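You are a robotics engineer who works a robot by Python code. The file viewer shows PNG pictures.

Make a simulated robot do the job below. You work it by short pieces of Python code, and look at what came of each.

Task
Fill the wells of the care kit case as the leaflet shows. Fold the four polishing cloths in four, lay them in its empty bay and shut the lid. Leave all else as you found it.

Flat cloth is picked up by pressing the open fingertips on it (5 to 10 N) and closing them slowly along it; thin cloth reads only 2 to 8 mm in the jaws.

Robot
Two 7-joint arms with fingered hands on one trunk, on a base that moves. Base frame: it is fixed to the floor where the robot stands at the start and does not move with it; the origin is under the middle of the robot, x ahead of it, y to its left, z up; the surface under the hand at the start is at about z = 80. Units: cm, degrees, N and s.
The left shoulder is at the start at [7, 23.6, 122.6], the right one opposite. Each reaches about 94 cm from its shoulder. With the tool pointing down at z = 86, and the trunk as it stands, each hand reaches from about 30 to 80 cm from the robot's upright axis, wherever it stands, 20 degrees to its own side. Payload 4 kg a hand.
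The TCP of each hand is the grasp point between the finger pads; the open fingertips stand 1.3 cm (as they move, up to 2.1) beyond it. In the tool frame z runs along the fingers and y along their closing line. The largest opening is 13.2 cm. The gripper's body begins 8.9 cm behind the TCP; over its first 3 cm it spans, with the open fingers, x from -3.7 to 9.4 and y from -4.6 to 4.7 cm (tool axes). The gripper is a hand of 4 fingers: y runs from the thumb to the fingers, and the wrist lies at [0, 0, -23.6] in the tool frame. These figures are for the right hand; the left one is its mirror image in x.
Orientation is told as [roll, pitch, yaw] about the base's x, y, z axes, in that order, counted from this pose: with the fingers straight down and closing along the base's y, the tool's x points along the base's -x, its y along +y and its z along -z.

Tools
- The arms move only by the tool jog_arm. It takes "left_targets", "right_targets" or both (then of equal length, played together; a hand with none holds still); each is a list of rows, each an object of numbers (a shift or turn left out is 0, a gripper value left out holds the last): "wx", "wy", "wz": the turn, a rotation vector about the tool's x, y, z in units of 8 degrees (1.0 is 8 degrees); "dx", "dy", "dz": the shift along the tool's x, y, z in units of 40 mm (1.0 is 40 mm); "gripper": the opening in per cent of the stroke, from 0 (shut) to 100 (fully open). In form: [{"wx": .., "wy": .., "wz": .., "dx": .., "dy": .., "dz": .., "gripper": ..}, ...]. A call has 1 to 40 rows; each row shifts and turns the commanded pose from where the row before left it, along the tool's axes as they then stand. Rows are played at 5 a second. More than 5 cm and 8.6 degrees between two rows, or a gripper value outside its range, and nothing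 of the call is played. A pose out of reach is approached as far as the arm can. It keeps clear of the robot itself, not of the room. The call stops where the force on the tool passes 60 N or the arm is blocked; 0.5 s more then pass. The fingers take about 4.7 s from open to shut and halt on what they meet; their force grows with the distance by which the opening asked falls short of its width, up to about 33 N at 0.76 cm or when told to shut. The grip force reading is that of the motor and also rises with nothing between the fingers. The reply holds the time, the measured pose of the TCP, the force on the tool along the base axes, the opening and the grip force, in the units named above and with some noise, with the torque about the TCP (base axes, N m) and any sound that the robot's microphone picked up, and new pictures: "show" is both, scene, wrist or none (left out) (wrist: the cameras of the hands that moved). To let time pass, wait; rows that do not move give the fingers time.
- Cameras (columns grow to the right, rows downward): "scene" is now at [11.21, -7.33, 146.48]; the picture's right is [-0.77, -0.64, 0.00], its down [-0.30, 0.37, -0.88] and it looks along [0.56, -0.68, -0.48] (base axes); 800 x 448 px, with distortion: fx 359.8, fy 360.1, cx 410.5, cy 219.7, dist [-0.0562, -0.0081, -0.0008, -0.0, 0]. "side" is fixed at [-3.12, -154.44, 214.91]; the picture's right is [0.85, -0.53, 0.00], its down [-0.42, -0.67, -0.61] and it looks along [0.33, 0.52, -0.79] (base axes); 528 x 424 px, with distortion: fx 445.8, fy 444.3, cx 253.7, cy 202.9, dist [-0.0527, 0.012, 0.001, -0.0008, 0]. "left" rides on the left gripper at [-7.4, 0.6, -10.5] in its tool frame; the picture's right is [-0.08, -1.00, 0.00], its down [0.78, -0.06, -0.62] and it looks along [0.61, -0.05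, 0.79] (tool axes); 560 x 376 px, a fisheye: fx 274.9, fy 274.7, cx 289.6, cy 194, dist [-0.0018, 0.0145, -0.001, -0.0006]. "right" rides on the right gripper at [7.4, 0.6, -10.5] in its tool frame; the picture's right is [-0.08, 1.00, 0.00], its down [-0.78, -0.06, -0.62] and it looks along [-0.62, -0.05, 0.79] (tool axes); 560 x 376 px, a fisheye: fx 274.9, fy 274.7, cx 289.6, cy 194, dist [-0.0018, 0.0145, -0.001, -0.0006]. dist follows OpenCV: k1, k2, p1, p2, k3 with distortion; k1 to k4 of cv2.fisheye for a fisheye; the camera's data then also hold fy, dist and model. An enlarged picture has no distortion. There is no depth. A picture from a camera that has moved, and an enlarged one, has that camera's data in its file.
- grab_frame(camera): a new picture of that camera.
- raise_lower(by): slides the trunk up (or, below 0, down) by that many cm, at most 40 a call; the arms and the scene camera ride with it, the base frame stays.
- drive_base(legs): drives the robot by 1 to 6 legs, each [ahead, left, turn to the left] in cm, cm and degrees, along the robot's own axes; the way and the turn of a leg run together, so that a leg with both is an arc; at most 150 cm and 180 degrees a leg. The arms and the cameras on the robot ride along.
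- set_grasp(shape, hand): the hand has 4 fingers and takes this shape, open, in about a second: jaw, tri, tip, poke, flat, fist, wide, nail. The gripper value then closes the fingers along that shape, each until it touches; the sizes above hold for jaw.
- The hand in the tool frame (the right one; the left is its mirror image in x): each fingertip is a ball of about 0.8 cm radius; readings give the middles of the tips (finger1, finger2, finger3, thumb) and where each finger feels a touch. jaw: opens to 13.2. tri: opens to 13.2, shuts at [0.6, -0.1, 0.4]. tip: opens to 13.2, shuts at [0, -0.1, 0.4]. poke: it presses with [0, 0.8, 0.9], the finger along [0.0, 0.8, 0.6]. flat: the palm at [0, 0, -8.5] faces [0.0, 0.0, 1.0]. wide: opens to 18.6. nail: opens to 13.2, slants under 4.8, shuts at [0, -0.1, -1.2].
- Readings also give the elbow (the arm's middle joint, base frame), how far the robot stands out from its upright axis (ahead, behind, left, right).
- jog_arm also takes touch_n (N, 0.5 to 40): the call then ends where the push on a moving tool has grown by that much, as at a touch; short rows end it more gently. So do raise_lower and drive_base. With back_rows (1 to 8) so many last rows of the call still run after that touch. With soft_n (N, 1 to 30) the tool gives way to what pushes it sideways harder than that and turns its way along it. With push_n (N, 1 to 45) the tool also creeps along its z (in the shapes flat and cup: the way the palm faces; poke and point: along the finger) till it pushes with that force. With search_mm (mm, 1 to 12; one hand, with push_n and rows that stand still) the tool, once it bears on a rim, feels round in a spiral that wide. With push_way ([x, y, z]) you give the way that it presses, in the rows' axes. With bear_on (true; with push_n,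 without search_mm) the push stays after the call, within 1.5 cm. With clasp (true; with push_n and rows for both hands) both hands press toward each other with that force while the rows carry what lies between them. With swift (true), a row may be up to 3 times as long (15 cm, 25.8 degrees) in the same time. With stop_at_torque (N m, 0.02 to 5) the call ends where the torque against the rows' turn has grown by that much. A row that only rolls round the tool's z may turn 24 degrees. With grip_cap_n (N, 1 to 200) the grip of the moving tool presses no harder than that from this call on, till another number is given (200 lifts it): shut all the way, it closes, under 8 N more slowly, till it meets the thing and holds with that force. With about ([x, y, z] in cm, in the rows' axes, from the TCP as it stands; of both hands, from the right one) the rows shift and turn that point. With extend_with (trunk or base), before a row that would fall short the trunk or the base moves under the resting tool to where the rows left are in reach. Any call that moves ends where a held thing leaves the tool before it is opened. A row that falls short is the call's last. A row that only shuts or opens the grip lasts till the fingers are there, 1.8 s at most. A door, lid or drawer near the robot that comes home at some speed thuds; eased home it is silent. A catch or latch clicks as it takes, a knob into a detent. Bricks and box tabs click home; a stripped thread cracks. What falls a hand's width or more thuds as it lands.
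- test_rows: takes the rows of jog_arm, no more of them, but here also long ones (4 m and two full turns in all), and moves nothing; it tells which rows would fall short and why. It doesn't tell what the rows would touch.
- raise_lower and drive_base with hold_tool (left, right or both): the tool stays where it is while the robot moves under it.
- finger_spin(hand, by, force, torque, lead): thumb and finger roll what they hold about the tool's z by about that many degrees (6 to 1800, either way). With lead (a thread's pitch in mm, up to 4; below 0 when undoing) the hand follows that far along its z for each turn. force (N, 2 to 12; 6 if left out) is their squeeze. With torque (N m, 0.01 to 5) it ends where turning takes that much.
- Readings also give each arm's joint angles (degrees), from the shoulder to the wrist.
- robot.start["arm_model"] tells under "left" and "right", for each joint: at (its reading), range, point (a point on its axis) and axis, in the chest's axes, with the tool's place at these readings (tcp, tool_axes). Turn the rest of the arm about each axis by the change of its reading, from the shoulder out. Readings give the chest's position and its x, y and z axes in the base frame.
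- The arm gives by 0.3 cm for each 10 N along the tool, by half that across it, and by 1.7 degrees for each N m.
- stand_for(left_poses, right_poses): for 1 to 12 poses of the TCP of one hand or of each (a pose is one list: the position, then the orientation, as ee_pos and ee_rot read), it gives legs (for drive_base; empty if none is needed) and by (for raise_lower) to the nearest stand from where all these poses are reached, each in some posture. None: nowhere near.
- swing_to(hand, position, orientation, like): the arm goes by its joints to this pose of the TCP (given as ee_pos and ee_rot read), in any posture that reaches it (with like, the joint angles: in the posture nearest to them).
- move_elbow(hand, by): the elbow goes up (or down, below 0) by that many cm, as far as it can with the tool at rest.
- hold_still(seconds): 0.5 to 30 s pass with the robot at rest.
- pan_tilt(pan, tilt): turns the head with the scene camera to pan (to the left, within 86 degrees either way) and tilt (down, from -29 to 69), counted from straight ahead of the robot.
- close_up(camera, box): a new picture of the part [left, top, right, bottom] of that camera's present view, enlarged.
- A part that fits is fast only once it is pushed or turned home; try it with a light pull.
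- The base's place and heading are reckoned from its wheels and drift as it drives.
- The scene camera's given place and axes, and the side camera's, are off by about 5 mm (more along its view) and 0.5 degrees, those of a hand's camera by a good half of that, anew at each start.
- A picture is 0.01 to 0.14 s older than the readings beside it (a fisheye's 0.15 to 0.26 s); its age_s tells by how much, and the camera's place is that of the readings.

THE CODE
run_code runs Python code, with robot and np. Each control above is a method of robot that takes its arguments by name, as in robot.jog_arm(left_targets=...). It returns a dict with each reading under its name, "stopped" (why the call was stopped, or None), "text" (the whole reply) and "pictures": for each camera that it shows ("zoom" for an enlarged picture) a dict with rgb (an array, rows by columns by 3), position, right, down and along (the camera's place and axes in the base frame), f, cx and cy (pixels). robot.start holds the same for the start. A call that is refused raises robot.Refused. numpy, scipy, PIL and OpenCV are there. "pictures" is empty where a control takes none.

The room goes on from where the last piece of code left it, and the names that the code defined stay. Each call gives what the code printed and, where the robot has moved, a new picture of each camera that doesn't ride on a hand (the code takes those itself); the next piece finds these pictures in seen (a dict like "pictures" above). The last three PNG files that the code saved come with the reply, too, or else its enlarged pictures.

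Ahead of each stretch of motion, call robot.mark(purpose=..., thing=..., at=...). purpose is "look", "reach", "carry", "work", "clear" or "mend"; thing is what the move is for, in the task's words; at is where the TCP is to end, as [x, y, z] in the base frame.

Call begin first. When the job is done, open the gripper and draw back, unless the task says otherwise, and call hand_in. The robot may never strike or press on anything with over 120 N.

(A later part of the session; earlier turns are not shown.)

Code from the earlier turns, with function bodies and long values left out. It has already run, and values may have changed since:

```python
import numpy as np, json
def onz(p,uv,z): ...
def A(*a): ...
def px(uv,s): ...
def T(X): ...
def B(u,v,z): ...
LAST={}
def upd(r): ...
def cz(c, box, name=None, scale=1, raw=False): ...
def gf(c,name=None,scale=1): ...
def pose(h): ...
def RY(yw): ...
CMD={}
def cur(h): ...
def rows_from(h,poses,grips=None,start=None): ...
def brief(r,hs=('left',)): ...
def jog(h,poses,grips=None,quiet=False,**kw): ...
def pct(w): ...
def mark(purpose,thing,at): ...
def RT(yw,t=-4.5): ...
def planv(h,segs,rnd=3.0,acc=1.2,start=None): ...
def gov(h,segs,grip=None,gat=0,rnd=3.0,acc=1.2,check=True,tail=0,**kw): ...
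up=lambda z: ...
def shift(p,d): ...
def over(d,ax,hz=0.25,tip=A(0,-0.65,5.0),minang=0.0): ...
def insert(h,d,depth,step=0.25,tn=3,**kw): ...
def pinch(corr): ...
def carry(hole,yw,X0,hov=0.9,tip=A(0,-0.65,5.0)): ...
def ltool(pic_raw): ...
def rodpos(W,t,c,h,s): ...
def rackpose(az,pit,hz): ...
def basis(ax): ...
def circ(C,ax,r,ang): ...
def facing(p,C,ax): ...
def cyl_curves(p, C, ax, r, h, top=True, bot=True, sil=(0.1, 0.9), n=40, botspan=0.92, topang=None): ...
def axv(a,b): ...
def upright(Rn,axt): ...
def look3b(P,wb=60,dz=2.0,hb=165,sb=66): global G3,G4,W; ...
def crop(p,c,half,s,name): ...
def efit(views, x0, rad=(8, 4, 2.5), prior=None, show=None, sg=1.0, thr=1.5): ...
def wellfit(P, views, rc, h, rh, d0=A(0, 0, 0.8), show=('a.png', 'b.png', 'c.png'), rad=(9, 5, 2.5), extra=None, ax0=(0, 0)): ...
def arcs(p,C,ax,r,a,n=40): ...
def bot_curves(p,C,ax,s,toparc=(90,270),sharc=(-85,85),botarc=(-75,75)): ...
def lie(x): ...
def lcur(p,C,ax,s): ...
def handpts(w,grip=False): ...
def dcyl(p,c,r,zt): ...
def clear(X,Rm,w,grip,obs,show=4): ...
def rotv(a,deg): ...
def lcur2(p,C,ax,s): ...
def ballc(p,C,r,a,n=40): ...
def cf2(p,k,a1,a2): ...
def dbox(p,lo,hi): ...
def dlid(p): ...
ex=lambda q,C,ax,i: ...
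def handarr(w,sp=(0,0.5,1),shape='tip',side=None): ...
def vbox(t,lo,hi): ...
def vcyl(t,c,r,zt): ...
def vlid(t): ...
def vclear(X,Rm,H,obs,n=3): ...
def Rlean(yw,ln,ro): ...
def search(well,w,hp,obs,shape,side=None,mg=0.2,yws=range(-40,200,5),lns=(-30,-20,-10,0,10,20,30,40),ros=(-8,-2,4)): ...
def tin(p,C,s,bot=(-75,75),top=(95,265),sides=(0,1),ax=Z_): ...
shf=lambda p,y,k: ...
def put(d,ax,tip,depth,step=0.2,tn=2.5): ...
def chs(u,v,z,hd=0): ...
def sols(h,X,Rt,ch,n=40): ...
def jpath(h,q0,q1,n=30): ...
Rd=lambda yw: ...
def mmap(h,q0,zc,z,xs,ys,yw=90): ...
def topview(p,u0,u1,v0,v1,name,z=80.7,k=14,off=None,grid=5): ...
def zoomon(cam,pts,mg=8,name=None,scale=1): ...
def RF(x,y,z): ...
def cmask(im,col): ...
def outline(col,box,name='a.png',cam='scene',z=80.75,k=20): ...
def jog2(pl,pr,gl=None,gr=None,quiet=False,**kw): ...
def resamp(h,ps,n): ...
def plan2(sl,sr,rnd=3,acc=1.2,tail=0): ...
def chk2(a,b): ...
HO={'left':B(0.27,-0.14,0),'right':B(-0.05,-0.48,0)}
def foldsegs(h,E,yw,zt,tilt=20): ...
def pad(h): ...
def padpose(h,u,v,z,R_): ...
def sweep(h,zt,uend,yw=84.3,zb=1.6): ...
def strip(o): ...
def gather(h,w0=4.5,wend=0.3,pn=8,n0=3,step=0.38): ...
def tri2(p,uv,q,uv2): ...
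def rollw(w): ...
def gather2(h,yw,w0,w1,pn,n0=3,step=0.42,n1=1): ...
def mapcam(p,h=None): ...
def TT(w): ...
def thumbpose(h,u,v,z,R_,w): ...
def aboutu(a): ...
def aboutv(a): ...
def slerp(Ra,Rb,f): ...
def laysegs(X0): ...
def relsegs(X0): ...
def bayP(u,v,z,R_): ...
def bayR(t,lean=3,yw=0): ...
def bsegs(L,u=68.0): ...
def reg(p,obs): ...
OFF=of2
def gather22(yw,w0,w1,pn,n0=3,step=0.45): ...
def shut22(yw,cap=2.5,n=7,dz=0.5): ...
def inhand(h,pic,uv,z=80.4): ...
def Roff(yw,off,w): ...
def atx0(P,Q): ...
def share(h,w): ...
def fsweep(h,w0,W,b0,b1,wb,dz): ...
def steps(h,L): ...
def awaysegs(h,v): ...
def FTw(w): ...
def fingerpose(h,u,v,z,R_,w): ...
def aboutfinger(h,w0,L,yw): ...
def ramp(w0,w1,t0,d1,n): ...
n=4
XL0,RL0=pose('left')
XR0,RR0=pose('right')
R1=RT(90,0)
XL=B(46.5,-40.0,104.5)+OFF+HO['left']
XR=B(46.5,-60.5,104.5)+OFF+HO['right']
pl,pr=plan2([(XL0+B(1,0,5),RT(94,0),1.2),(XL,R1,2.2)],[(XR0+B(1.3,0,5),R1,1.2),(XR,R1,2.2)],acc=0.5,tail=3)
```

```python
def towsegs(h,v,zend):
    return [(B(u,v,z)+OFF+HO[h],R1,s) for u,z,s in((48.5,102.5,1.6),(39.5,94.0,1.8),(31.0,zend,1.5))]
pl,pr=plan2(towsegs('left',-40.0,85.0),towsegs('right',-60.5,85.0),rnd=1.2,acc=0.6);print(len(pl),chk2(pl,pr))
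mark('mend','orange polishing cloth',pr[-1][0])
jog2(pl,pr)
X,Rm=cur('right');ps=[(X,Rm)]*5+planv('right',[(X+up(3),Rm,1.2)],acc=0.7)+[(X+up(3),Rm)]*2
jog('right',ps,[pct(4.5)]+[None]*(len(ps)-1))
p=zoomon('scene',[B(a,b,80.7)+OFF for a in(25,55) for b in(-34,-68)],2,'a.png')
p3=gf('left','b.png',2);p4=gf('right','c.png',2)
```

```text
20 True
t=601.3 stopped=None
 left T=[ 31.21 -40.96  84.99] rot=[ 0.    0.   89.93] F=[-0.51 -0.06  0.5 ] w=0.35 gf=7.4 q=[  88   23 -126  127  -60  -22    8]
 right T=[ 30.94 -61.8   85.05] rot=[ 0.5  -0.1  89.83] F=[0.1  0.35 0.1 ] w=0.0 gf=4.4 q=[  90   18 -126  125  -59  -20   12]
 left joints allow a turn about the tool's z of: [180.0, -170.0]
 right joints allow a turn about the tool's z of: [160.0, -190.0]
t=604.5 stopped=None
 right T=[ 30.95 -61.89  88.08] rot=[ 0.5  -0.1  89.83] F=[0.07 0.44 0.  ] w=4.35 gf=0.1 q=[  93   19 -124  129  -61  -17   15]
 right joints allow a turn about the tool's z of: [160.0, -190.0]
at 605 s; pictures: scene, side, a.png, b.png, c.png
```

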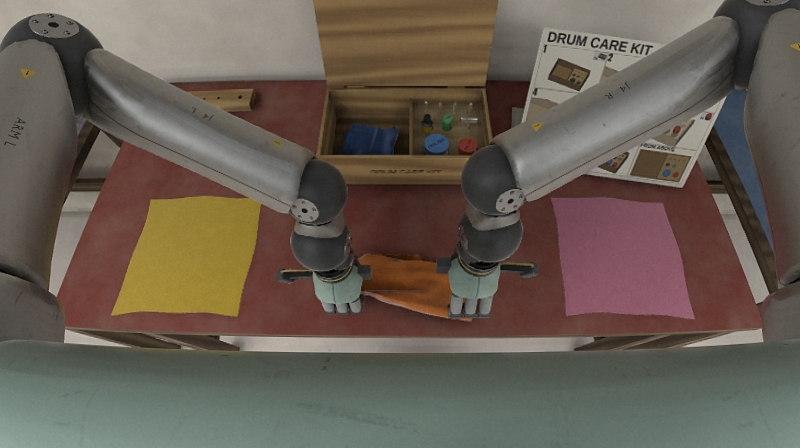

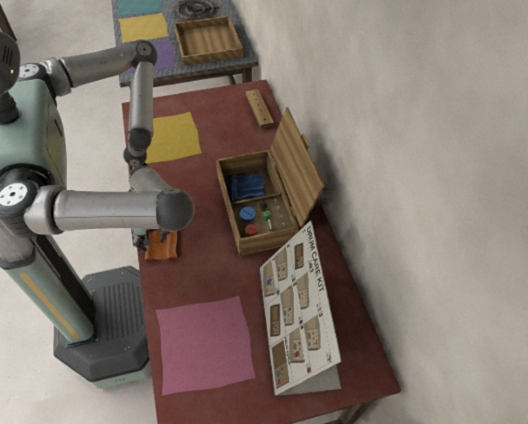

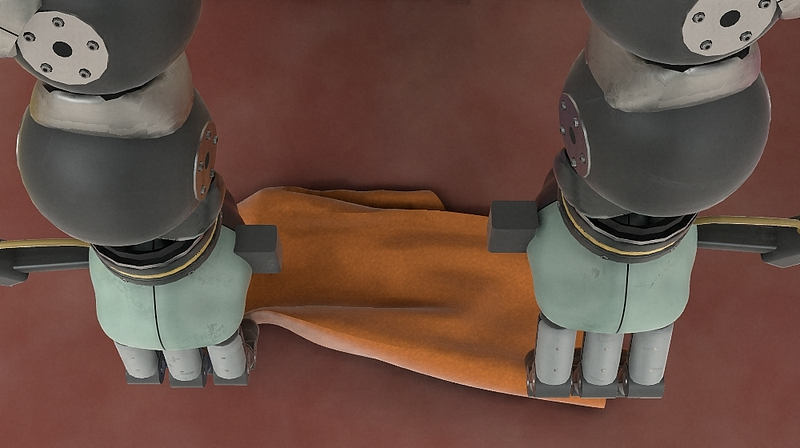

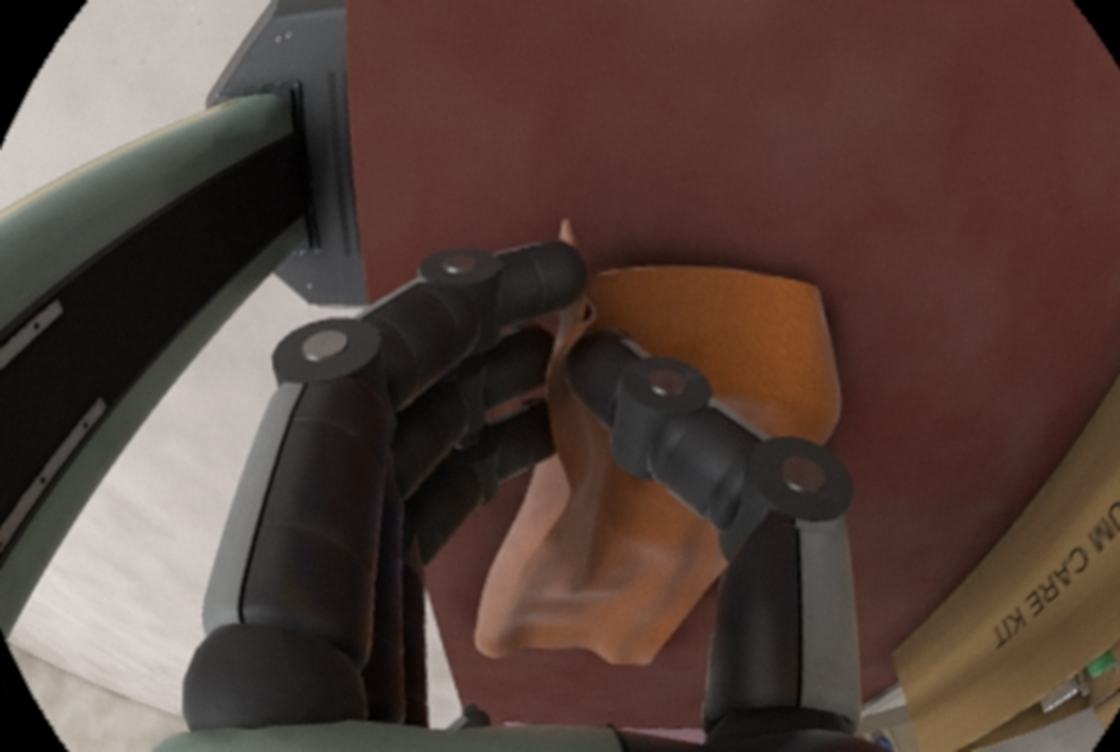

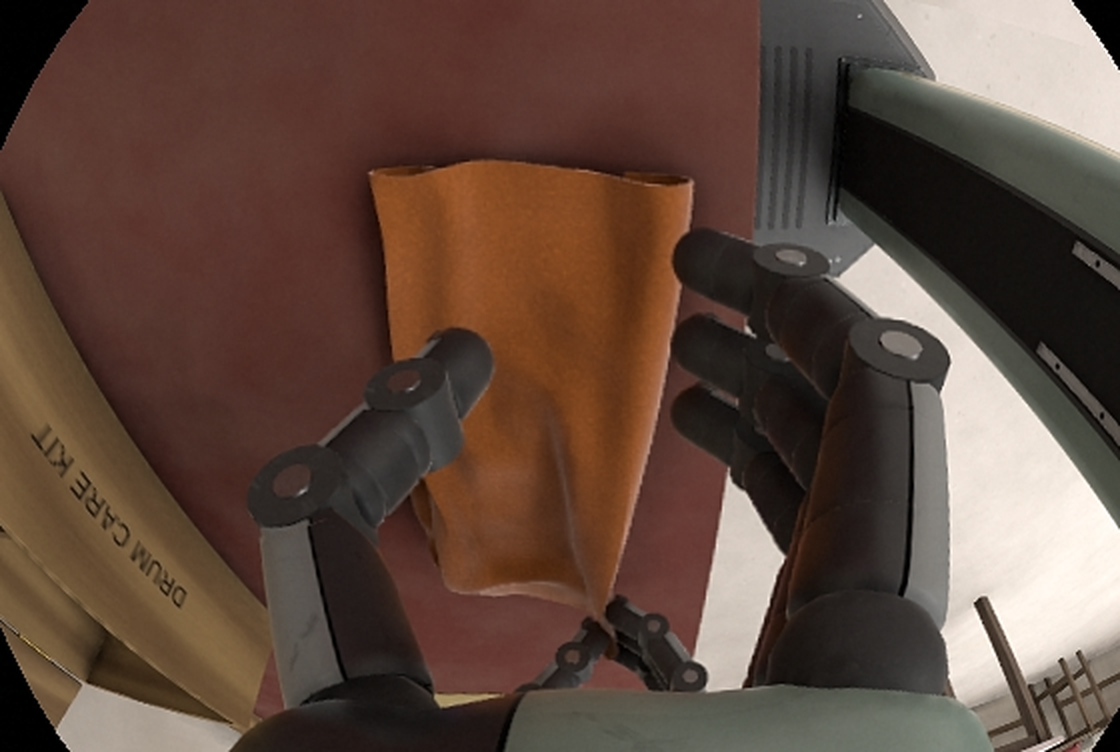

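```python
import inspect
p=zoomon('scene',[B(22,-30,80.7),B(22,-70,80.7),B(48,-30,80.7),B(48,-70,80.7),B(30,-41,95)],name='a.png',scale=1)
print(p.keys())
pl=gf('left','b.png',2); pr=gf('right','c.png',2)
for h in ('left','right'):
    X,R=pose(h); print(h,T(X))
```

```text
dict_keys(['position', 'right', 'down', 'along', 'f', 'cx', 'cy', 'age_s', 'rgb', 'base', 'cam'])
left [ 31.22 -40.96  84.97]
right [ 30.95 -61.89  88.08]
at 605 s; pictures: a.png, b.png, c.png
```

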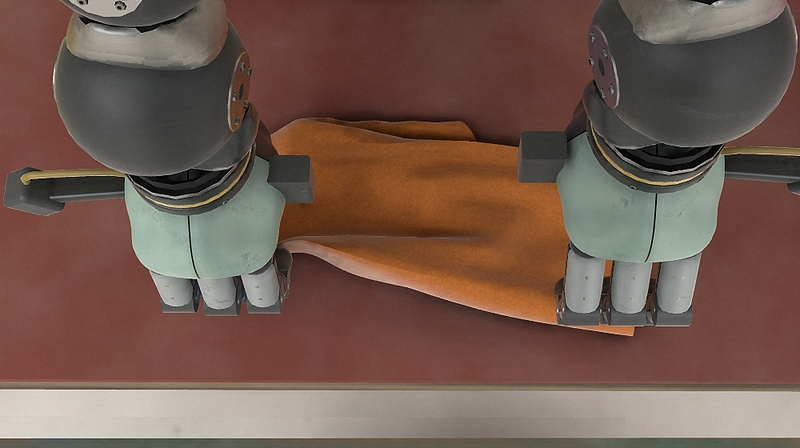

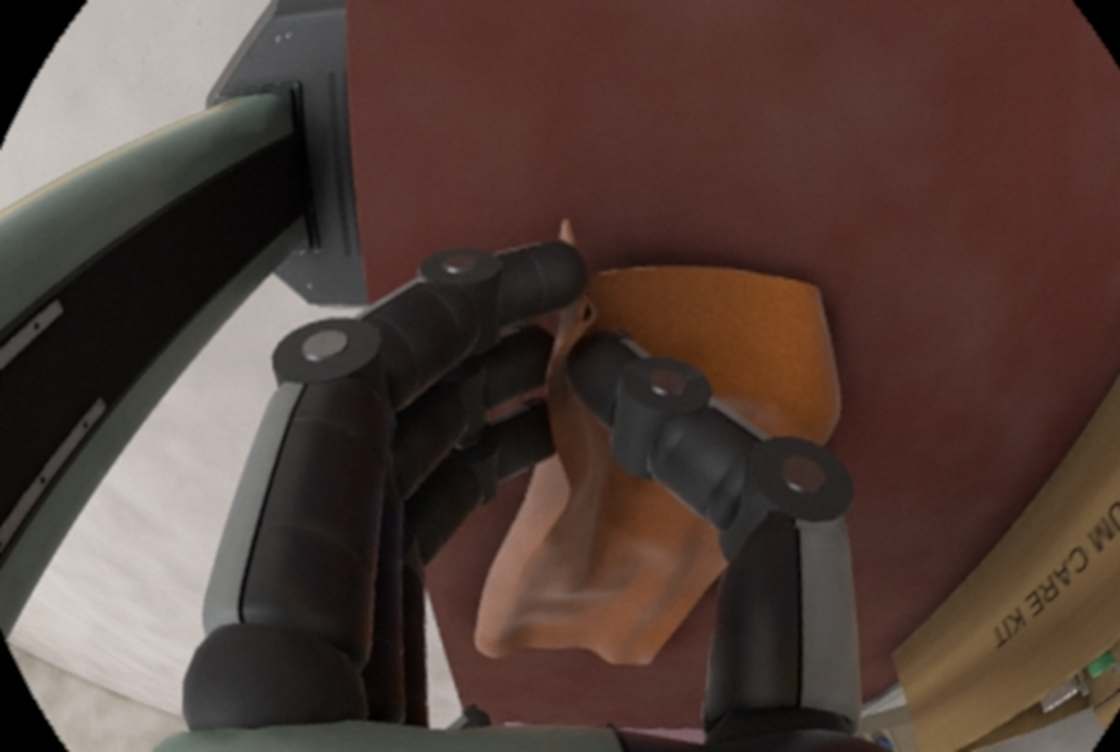

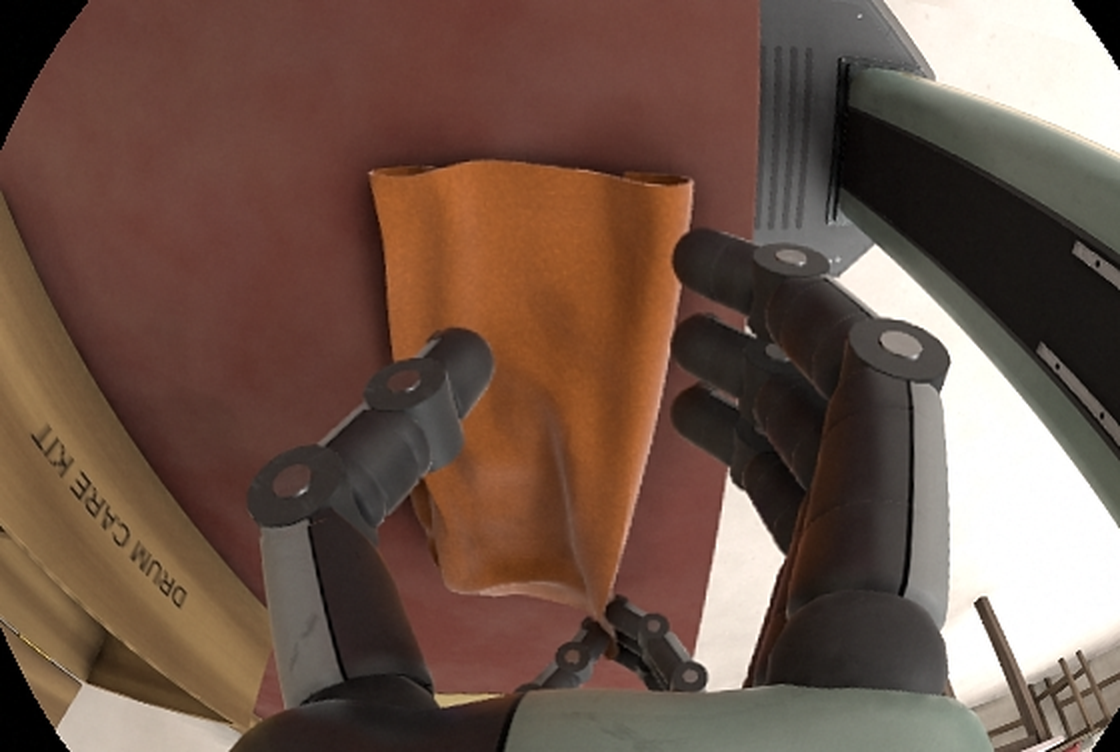

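```python
p=cz('right',[175,60,360,160],'a.png',1.5)
q=mapcam(gf('right'),'right')
im=topview(q,22,46,-70,-36,'b.png',z=81.2,k=28,off=0*OFF)
p2=zoomon('side',[B(22,-30,80.7),B(22,-70,80.7),B(48,-30,80.7),B(48,-70,80.7)],name='c.png',scale=1.5)
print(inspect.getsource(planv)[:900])
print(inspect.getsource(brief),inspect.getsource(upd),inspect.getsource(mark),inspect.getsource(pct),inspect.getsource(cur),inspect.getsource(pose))
```

```text
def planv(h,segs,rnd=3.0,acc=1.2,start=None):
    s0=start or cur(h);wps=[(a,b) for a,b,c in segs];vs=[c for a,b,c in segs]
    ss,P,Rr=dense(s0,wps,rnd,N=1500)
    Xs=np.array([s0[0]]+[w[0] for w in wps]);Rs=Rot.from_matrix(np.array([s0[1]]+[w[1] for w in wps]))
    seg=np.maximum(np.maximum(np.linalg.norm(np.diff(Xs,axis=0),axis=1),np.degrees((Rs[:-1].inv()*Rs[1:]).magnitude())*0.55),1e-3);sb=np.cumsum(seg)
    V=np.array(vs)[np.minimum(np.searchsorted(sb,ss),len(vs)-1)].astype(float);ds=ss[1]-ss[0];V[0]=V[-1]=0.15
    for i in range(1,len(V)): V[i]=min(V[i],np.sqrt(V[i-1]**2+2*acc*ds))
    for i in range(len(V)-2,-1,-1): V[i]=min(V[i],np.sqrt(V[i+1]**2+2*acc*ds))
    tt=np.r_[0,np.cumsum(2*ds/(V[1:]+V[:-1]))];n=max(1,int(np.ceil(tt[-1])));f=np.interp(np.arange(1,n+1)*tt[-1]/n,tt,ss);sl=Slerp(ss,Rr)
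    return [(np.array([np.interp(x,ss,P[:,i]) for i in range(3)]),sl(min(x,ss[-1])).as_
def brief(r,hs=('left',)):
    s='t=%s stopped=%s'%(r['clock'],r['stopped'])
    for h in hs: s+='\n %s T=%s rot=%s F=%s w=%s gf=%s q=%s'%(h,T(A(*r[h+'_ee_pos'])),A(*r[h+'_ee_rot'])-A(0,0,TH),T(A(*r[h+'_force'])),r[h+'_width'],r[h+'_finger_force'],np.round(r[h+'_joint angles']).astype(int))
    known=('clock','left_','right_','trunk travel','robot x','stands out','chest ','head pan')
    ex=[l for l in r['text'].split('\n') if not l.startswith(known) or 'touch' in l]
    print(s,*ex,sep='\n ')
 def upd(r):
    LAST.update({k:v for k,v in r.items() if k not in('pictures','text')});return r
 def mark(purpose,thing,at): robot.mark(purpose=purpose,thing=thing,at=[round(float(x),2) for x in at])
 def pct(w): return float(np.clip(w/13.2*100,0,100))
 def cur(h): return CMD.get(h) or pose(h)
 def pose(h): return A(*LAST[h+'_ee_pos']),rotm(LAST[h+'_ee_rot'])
at 605 s; pictures: a.png, b.png, c.png
```

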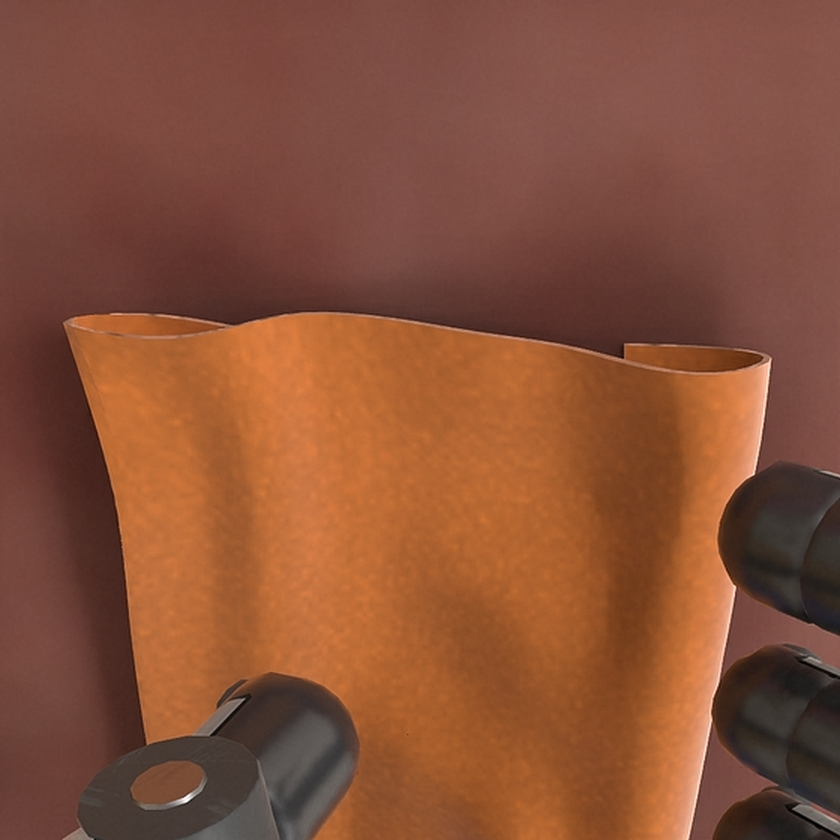

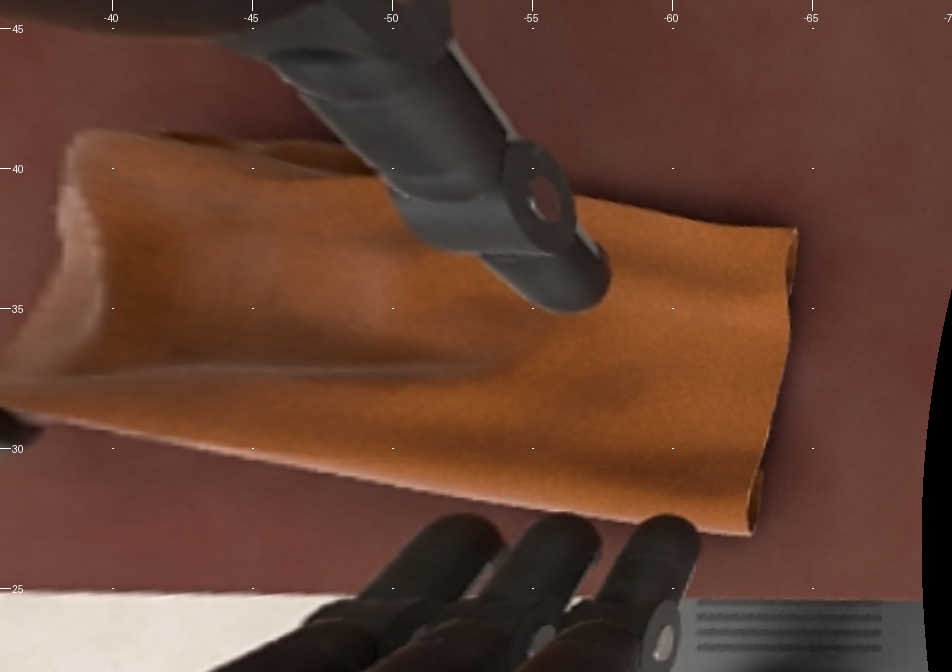

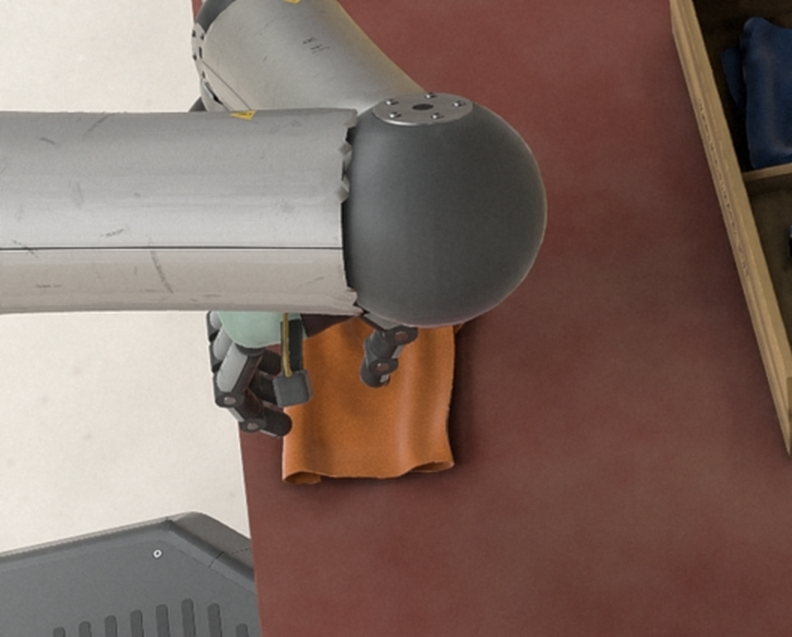

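```python
yw=83;w=2.4;R_=RT(yw,-0.8)
G=thumbpose('right',29.5,-59.0,81.45,R_,w);print(T(G))
mark('mend','orange polishing cloth',G)
r=gov('right',[(G+up(2.5),R_,1.6),(G,R_,0.8)],grip=pct(w),gat=0,rnd=1.5,tail=1,grip_cap_n=200)
print(LAST['right_fingertips'])
p=gf('right','a.png',2)
```

```text
[ 27.31 -60.06  81.88]
t=606.4 stopped=None
 right T=[ 27.24 -60.04  81.92] rot=[ 1.2   0.1  83.23] F=[0.39 0.44 0.6 ] w=2.37 gf=0.1 q=[  83   13 -128  123  -59  -25   22]
 right joints allow a turn about the tool's z of: [150.0, -200.0]
[[2.26, 2.11, 0.52], [0.03, 1.95, 0.48], [-2.29, 1.99, 0.48], [-0.01, -2.06, 0.29]]
at 606 s; pictures: scene, side, a.png
```

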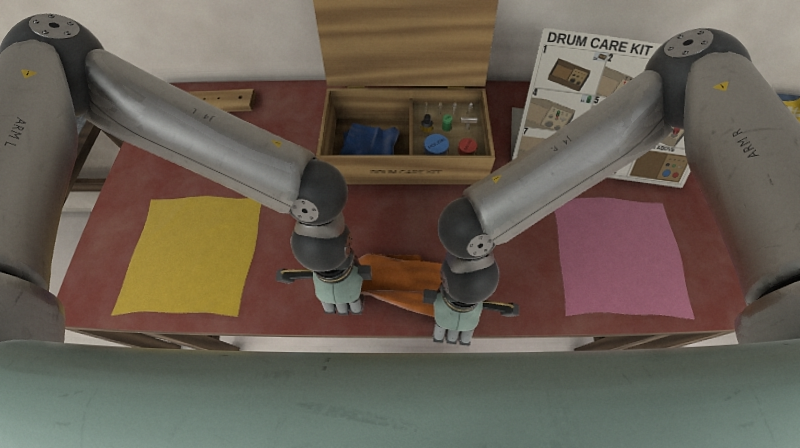

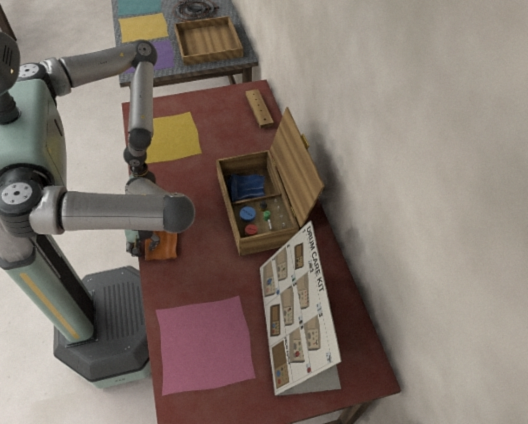

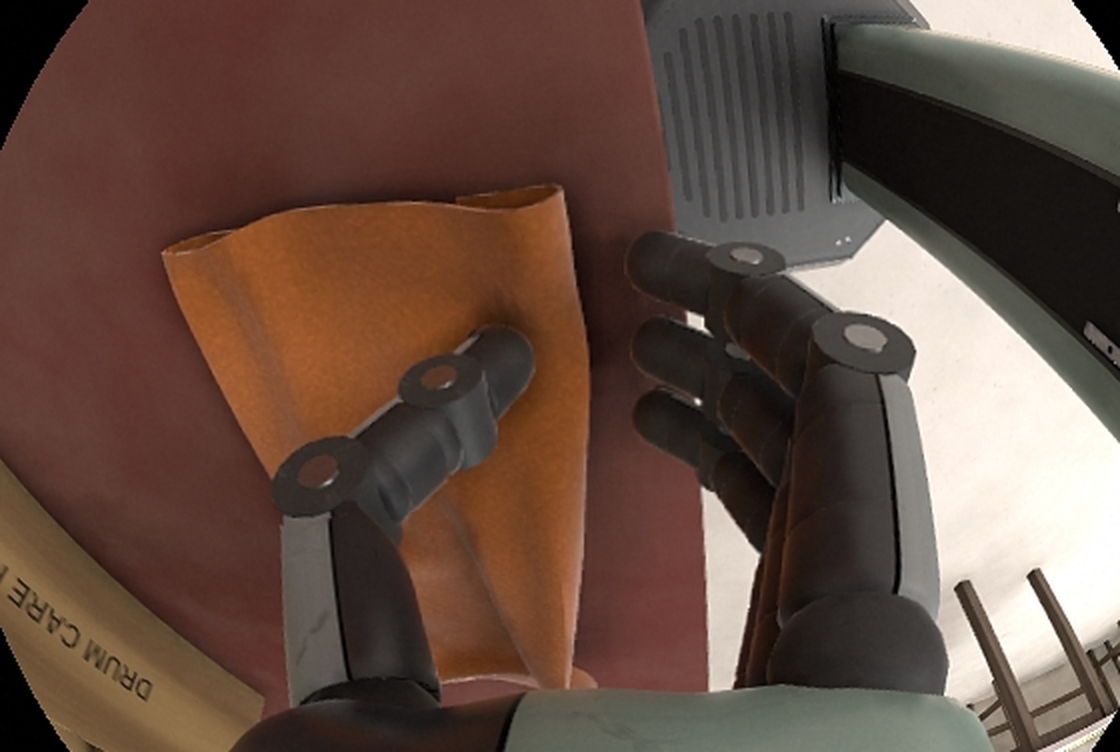

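```python
X,_=cur('right')
mark('mend','orange polishing cloth',X-up(0.4))
R_=RT(83,-0.8)
r=jog('right',[(X,R_)]*3+[(X,R_)]*7,[None]*3+[0]+[None]*6,push_n=2.5,grip_cap_n=4)
print(LAST['right_fingertips'])
p=gf('right','a.png',2)
```

```text
t=610.0 stopped=None
 right T=[ 27.29 -60.09  81.9 ] rot=[ 1.2   0.   83.23] F=[0.52 1.32 2.4 ] w=0.0 gf=3.9 q=[  83   13 -128  123  -59  -25   22]
 right joints allow a turn about the tool's z of: [150.0, -200.0]
[[2.33, -0.04, 0.47], [-0.01, 0.47, 0.73], [-2.28, 0.06, 0.53], [0.03, -0.78, 0.36]]
at 610 s; pictures: scene, side, a.png
```

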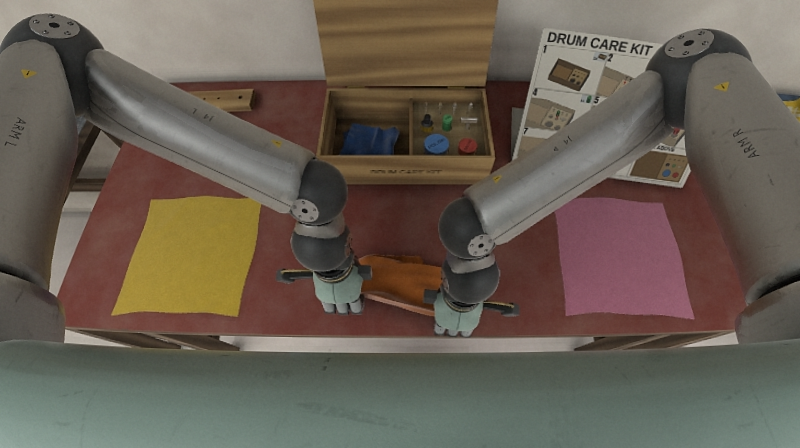

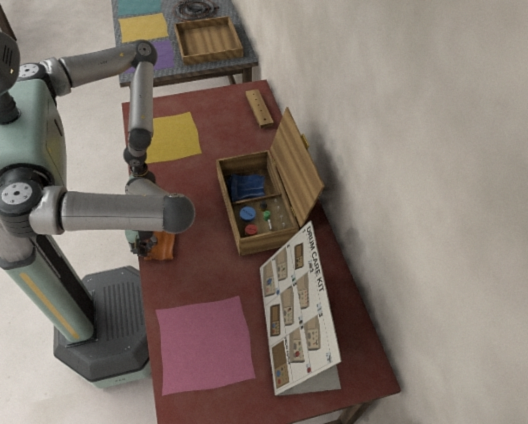

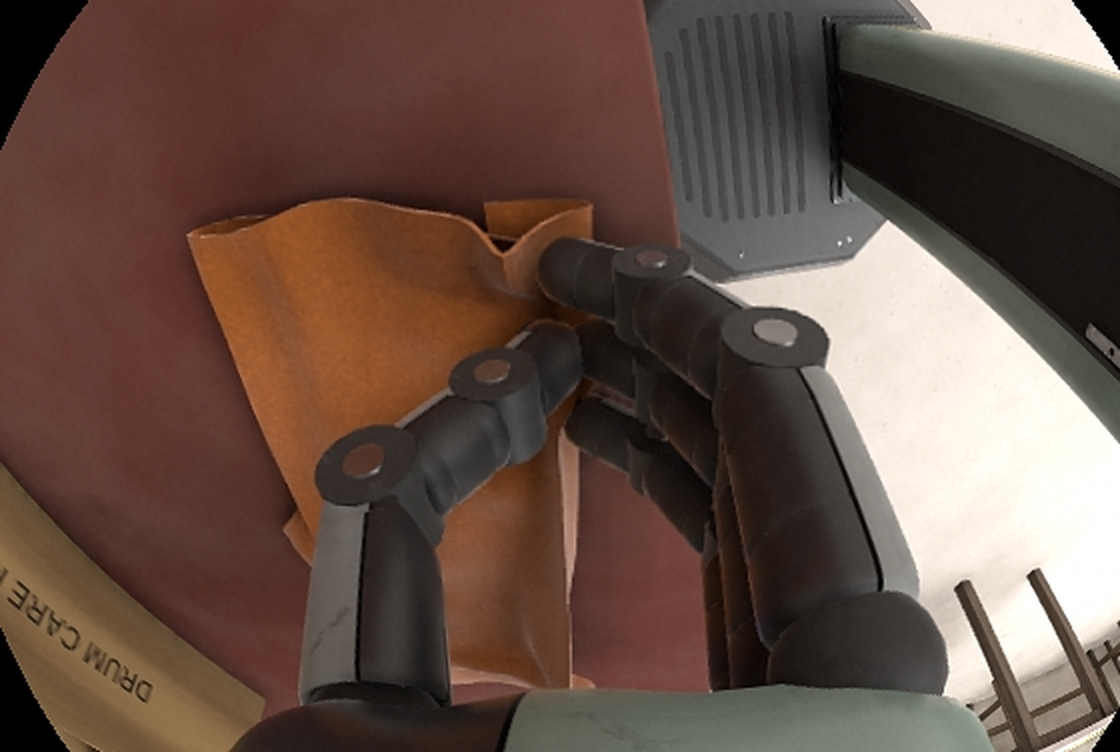

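```python
p=cz('right',[220,80,340,240],'a.png',1.5)
p=zoomon('scene',[B(23,-50,80.7),B(23,-68,80.7),B(40,-50,80.7),B(40,-68,80.7)],name='b.png',scale=1.2)
p2=zoomon('side',[B(23,-55,80.7),B(23,-66,80.7),B(40,-55,80.7),B(40,-66,80.7)],name='c.png',scale=1.5)
print({k:v for k,v in LAST.items() if k.startswith('right')})
```

```text
{'right_ee_pos': [7.81, -65.53, 81.9], 'right_ee_rot': [1.2, 0.0, 65.6], 'right_force': [0.9, 1.1, 2.4], 'right_torque': [-0.03, 0.03, 0.01], 'right_width': 0.0, 'right_finger_force': 3.9, 'right_shape': 'jaw', 'right_fingertips': [[2.33, -0.04, 0.47], [-0.01, 0.47, 0.73], [-2.28, 0.06, 0.53], [0.03, -0.78, 0.36]], 'right_joint angles': [83.3, 13.2, -127.6, 123.4, -58.7, -25.1, 21.6], 'right_elbow': [13.99, -90.08, 126.81], 'right_mean force': [0.59, 0.58, 2.29], "right joints allow a turn about the tool's z of": [150.0, -200.0], 'right_touch': [None, [-0.18, 1.03, 1.34], None, None]}
at 610 s; pictures: a.png, b.png, c.png
```

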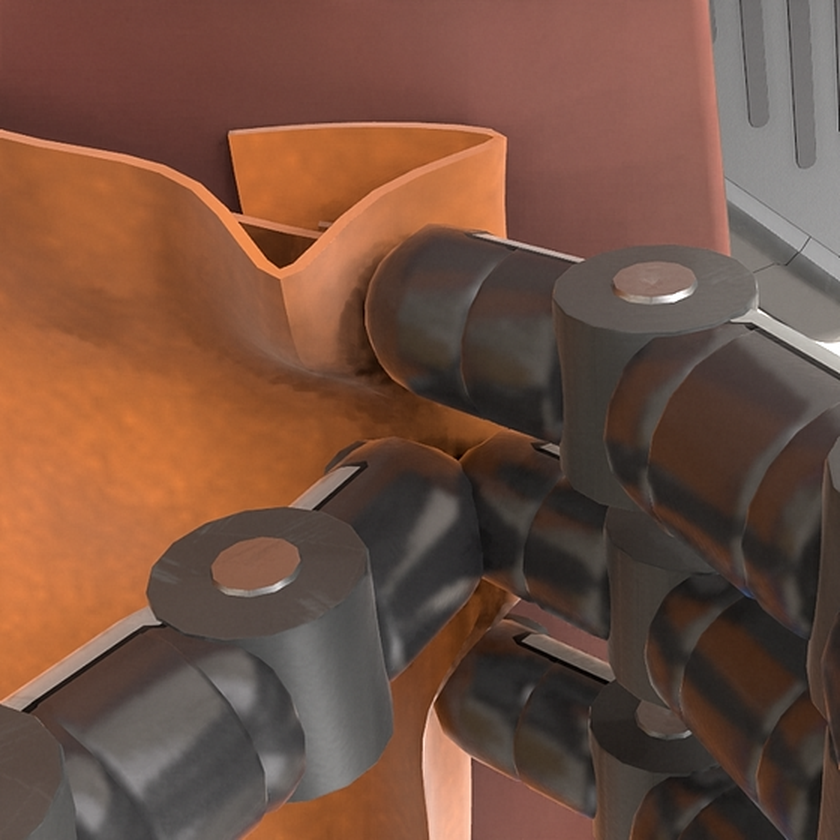

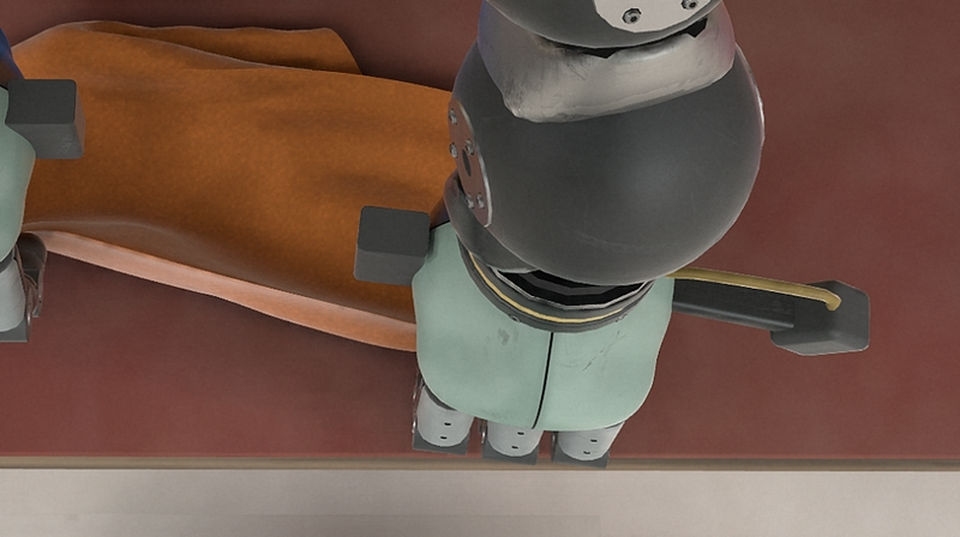

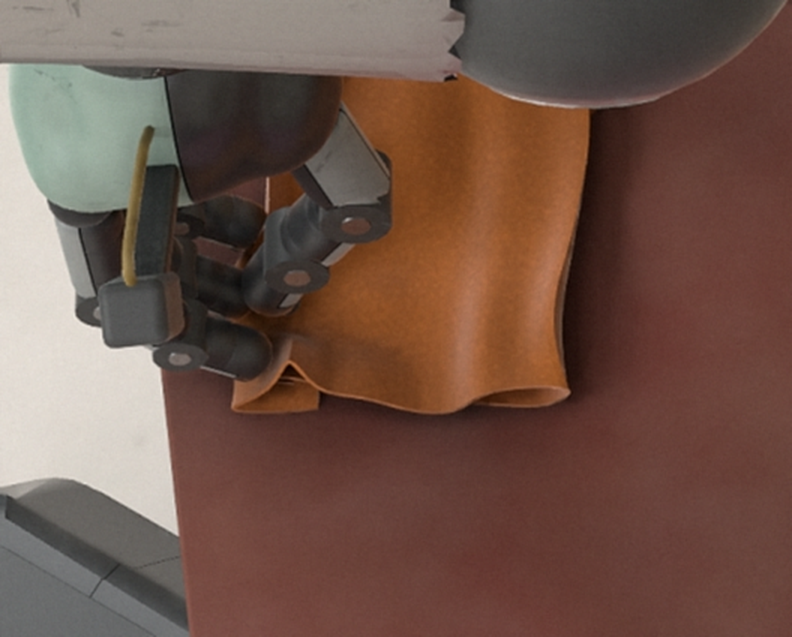

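```python
X,_=pose('right');CMD.pop('right',None)
R_=RT(83,1.5)
G=thumbpose('right',28.9,-62.2,83.7,R_,2.4);print(T(G))
mark('mend','orange polishing cloth',G)
r=gov('right',[(X+up(2.0),RT(83,0),1.0),(G,R_,1.0)],grip=pct(2.4),gat=2,rnd=1.0,tail=2,grip_cap_n=200)
print(LAST['right_fingertips'],LAST['right_touch'])
p=gf('right','a.png',2)
pz=cz('right',[200,80,340,220],'b.png',1.5)
p2=zoomon('side',[B(23,-55,80.7),B(23,-66,80.7),B(40,-55,80.7),B(40,-66,80.7)],name='c.png',scale=1.5)
```

```text
[ 26.69 -63.26  84.04]
t=611.7 stopped=None
 right T=[ 26.65 -63.26  83.96] rot=[-1.5   0.   82.93] F=[0.04 0.54 0.1 ] w=2.34 gf=0.1 q=[  86   17 -129  131  -61  -30   25]
 right joints allow a turn about the tool's z of: [150.0, -200.0]
[[2.35, 1.93, 0.51], [0.01, 2.03, 0.46], [-2.27, 1.98, 0.6], [0.06, -2.23, 0.46]] [None, [-0.18, 1.03, 1.34], None, None]
at 612 s; pictures: scene, side, a.png, b.png, c.png
```

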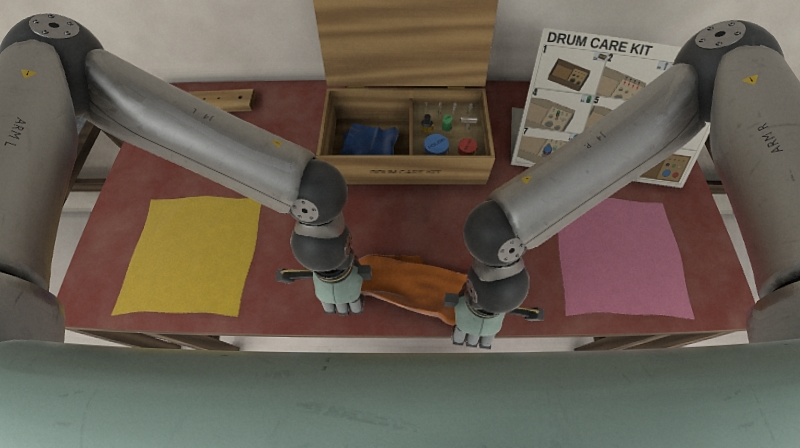

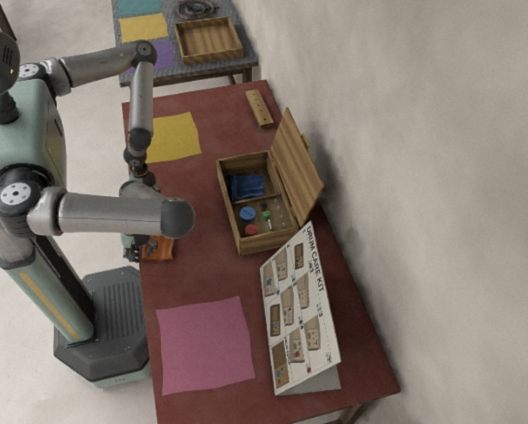

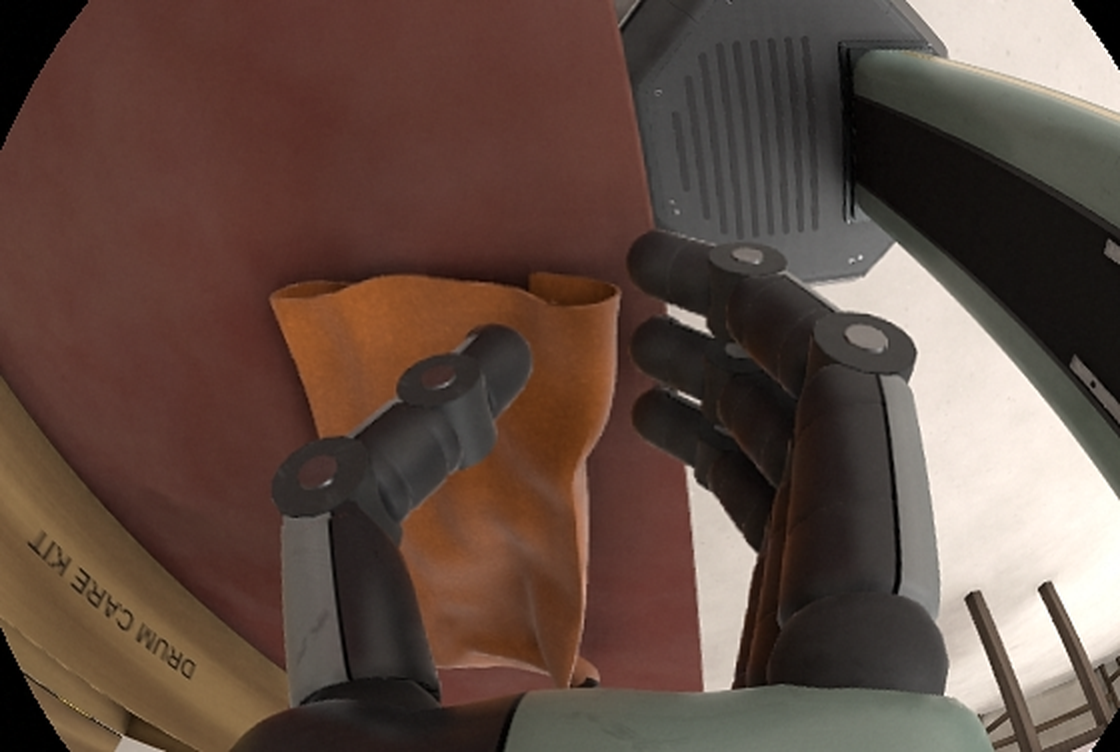

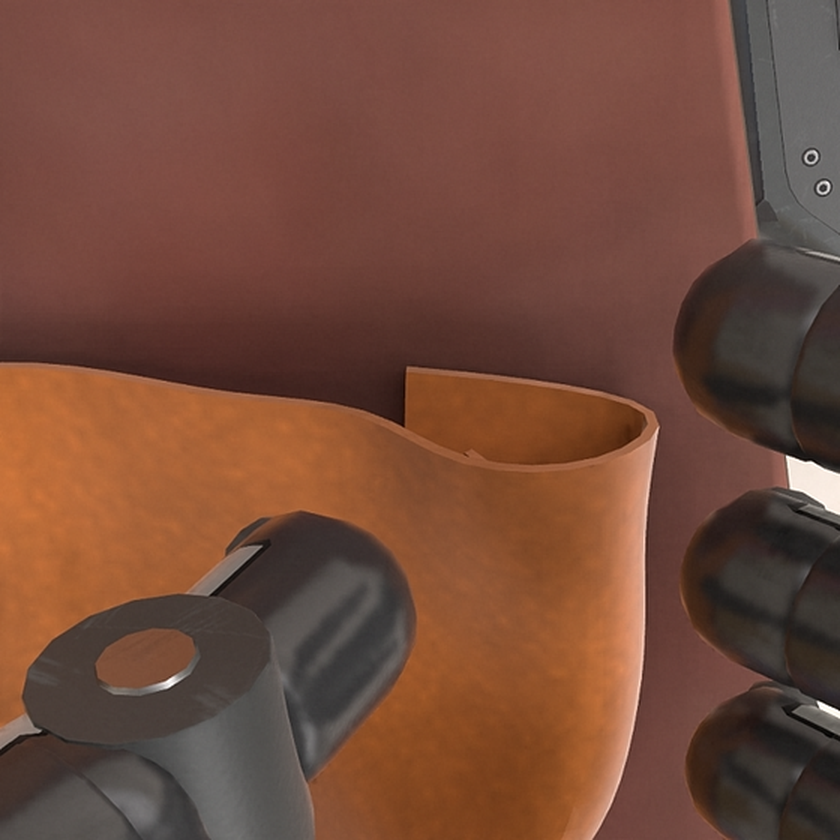

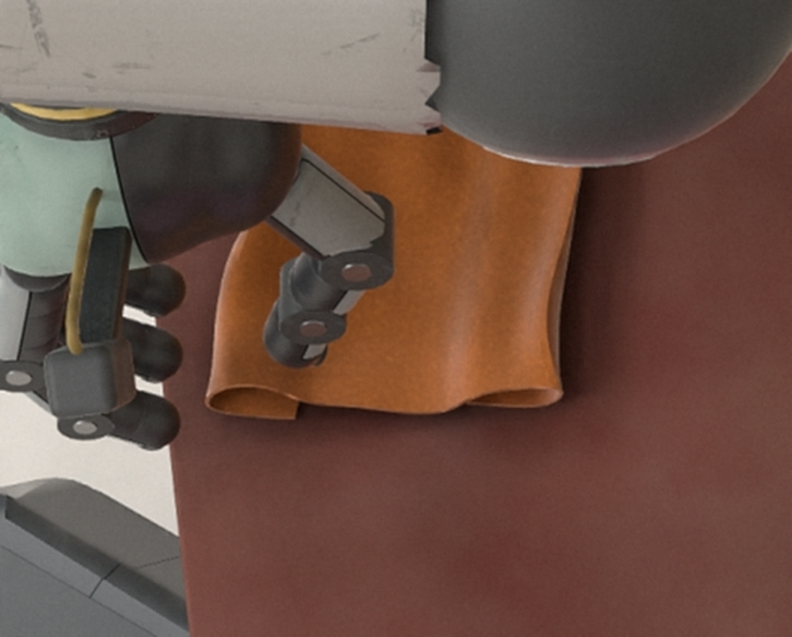

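```python
X,Rm=pose('right');print(T(X))
def ih(pic,uv,z,s=1.5):
    P=onz(pic,px(uv,s),z);yw_=np.arctan2(Rm[1,1],Rm[0,1]);ey=A(np.cos(yw_),np.sin(yw_),0);ex=A(-ey[1],ey[0],0);return A((P-X)@ex,(P-X)@ey).round(2),T(P)
for n,uv,z in(('hem corner',(408,368),80.4),('loop apex',(657,425),81.0),('loop top',(530,466),81.65),('lower corner',(470,452),80.6),('lower corner hi',(470,452),81.0),('table edge',(757,230),80.3),('table edge',(728,5),80.3),('loop side',(645,640),81.1),('loop side2',(600,830),81.1),('top edge',(340,407),80.8),('top edge',(5,364),80.6)):
    print(n,*ih(pz,uv,z))
```

```text
[ 26.65 -63.26  83.96]
hem corner [ 0.97 -1.4 ] [ 27.92 -64.39  80.4 ]
loop apex [0.43 1.14] [ 25.47 -63.55  81.  ]
loop top [ 0.43 -0.14] [ 26.74 -63.7   81.65]
lower corner [ 0.05 -0.85] [ 27.48 -63.41  80.6 ]
lower corner hi [ 0.27 -0.8 ] [ 27.41 -63.63  81.  ]
table edge [2.11 2.21] [ 24.19 -65.08  80.3 ]
table edge [4.21 1.96] [ 24.19 -67.19  80.3 ]
loop side [-2.19  0.89] [ 26.04 -60.97  81.1 ]
loop side2 [-5.07  0.2 ] [ 27.08 -58.2   81.1 ]
top edge [ 0.78 -2.09] [ 28.63 -64.29  80.8 ]
top edge [ 1.43 -5.5 ] [ 31.93 -65.36  80.6 ]
at 612 s; pictures: none, as the robot has not moved
```

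```python
for th in (45,60,75):
  for (u,v,z) in ((32,-54,88),(36,-50,89),(40,-50,92),(30,-58,87)):
    R_=aboutu(th)@RY(90)
    ps=planv('right',[(B(30,-70,92),aboutu(th/2)@RY(90),3),(B(u,v-8,z+2),R_,3),(B(u,v,z),R_,2)],rnd=3)
    r=robot.test_rows(right_targets=rows_from('right',ps));print(th,(u,v,z),len(ps),r['text'].split('\n')[0][:200])
for (u,v,z) in ((32,-52,108),(35,-50,108),(35,-55,108),(38,-48,112)):
    ps=planv('left',[(B(u,v,z),RY(90),3)],rnd=3)
    r=robot.test_rows(left_targets=rows_from('left',ps));print((u,v,z),len(ps),r['text'].split('\n')[0][:300])
```

```text
45 (32, -54, 88) 15 every row is in reach
45 (36, -50, 89) 15 every row is in reach
45 (40, -50, 92) 16 every row is in reach
45 (30, -58, 87) 15 every row is in reach
60 (32, -54, 88) 18 every row is in reach
60 (36, -50, 89) 18 every row is in reach
60 (40, -50, 92) 18 every row is in reach
60 (30, -58, 87) 18 every row is in reach
75 (32, -54, 88) 20 every row is in reach
75 (36, -50, 89) 20 every row is in reach
75 (40, -50, 92) 20 every row is in reach
75 (30, -58, 87) 20 every row is in reach
(32, -52, 108) 11 every row is in reach
(35, -50, 108) 11 every row is in reach
(35, -55, 108) 12 left hand would fall short: row 11, 12 (row 11: the arm would meet the other arm; short by 1.3 cm and 0.0 degrees; the last pose is in reach with the trunk moved by -10.0 cm; with extend_with the robot looks for a place from which the rows are in reach)
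(38, -48, 112) 12 every row is in reach
at 612 s; pictures: scene, side
```

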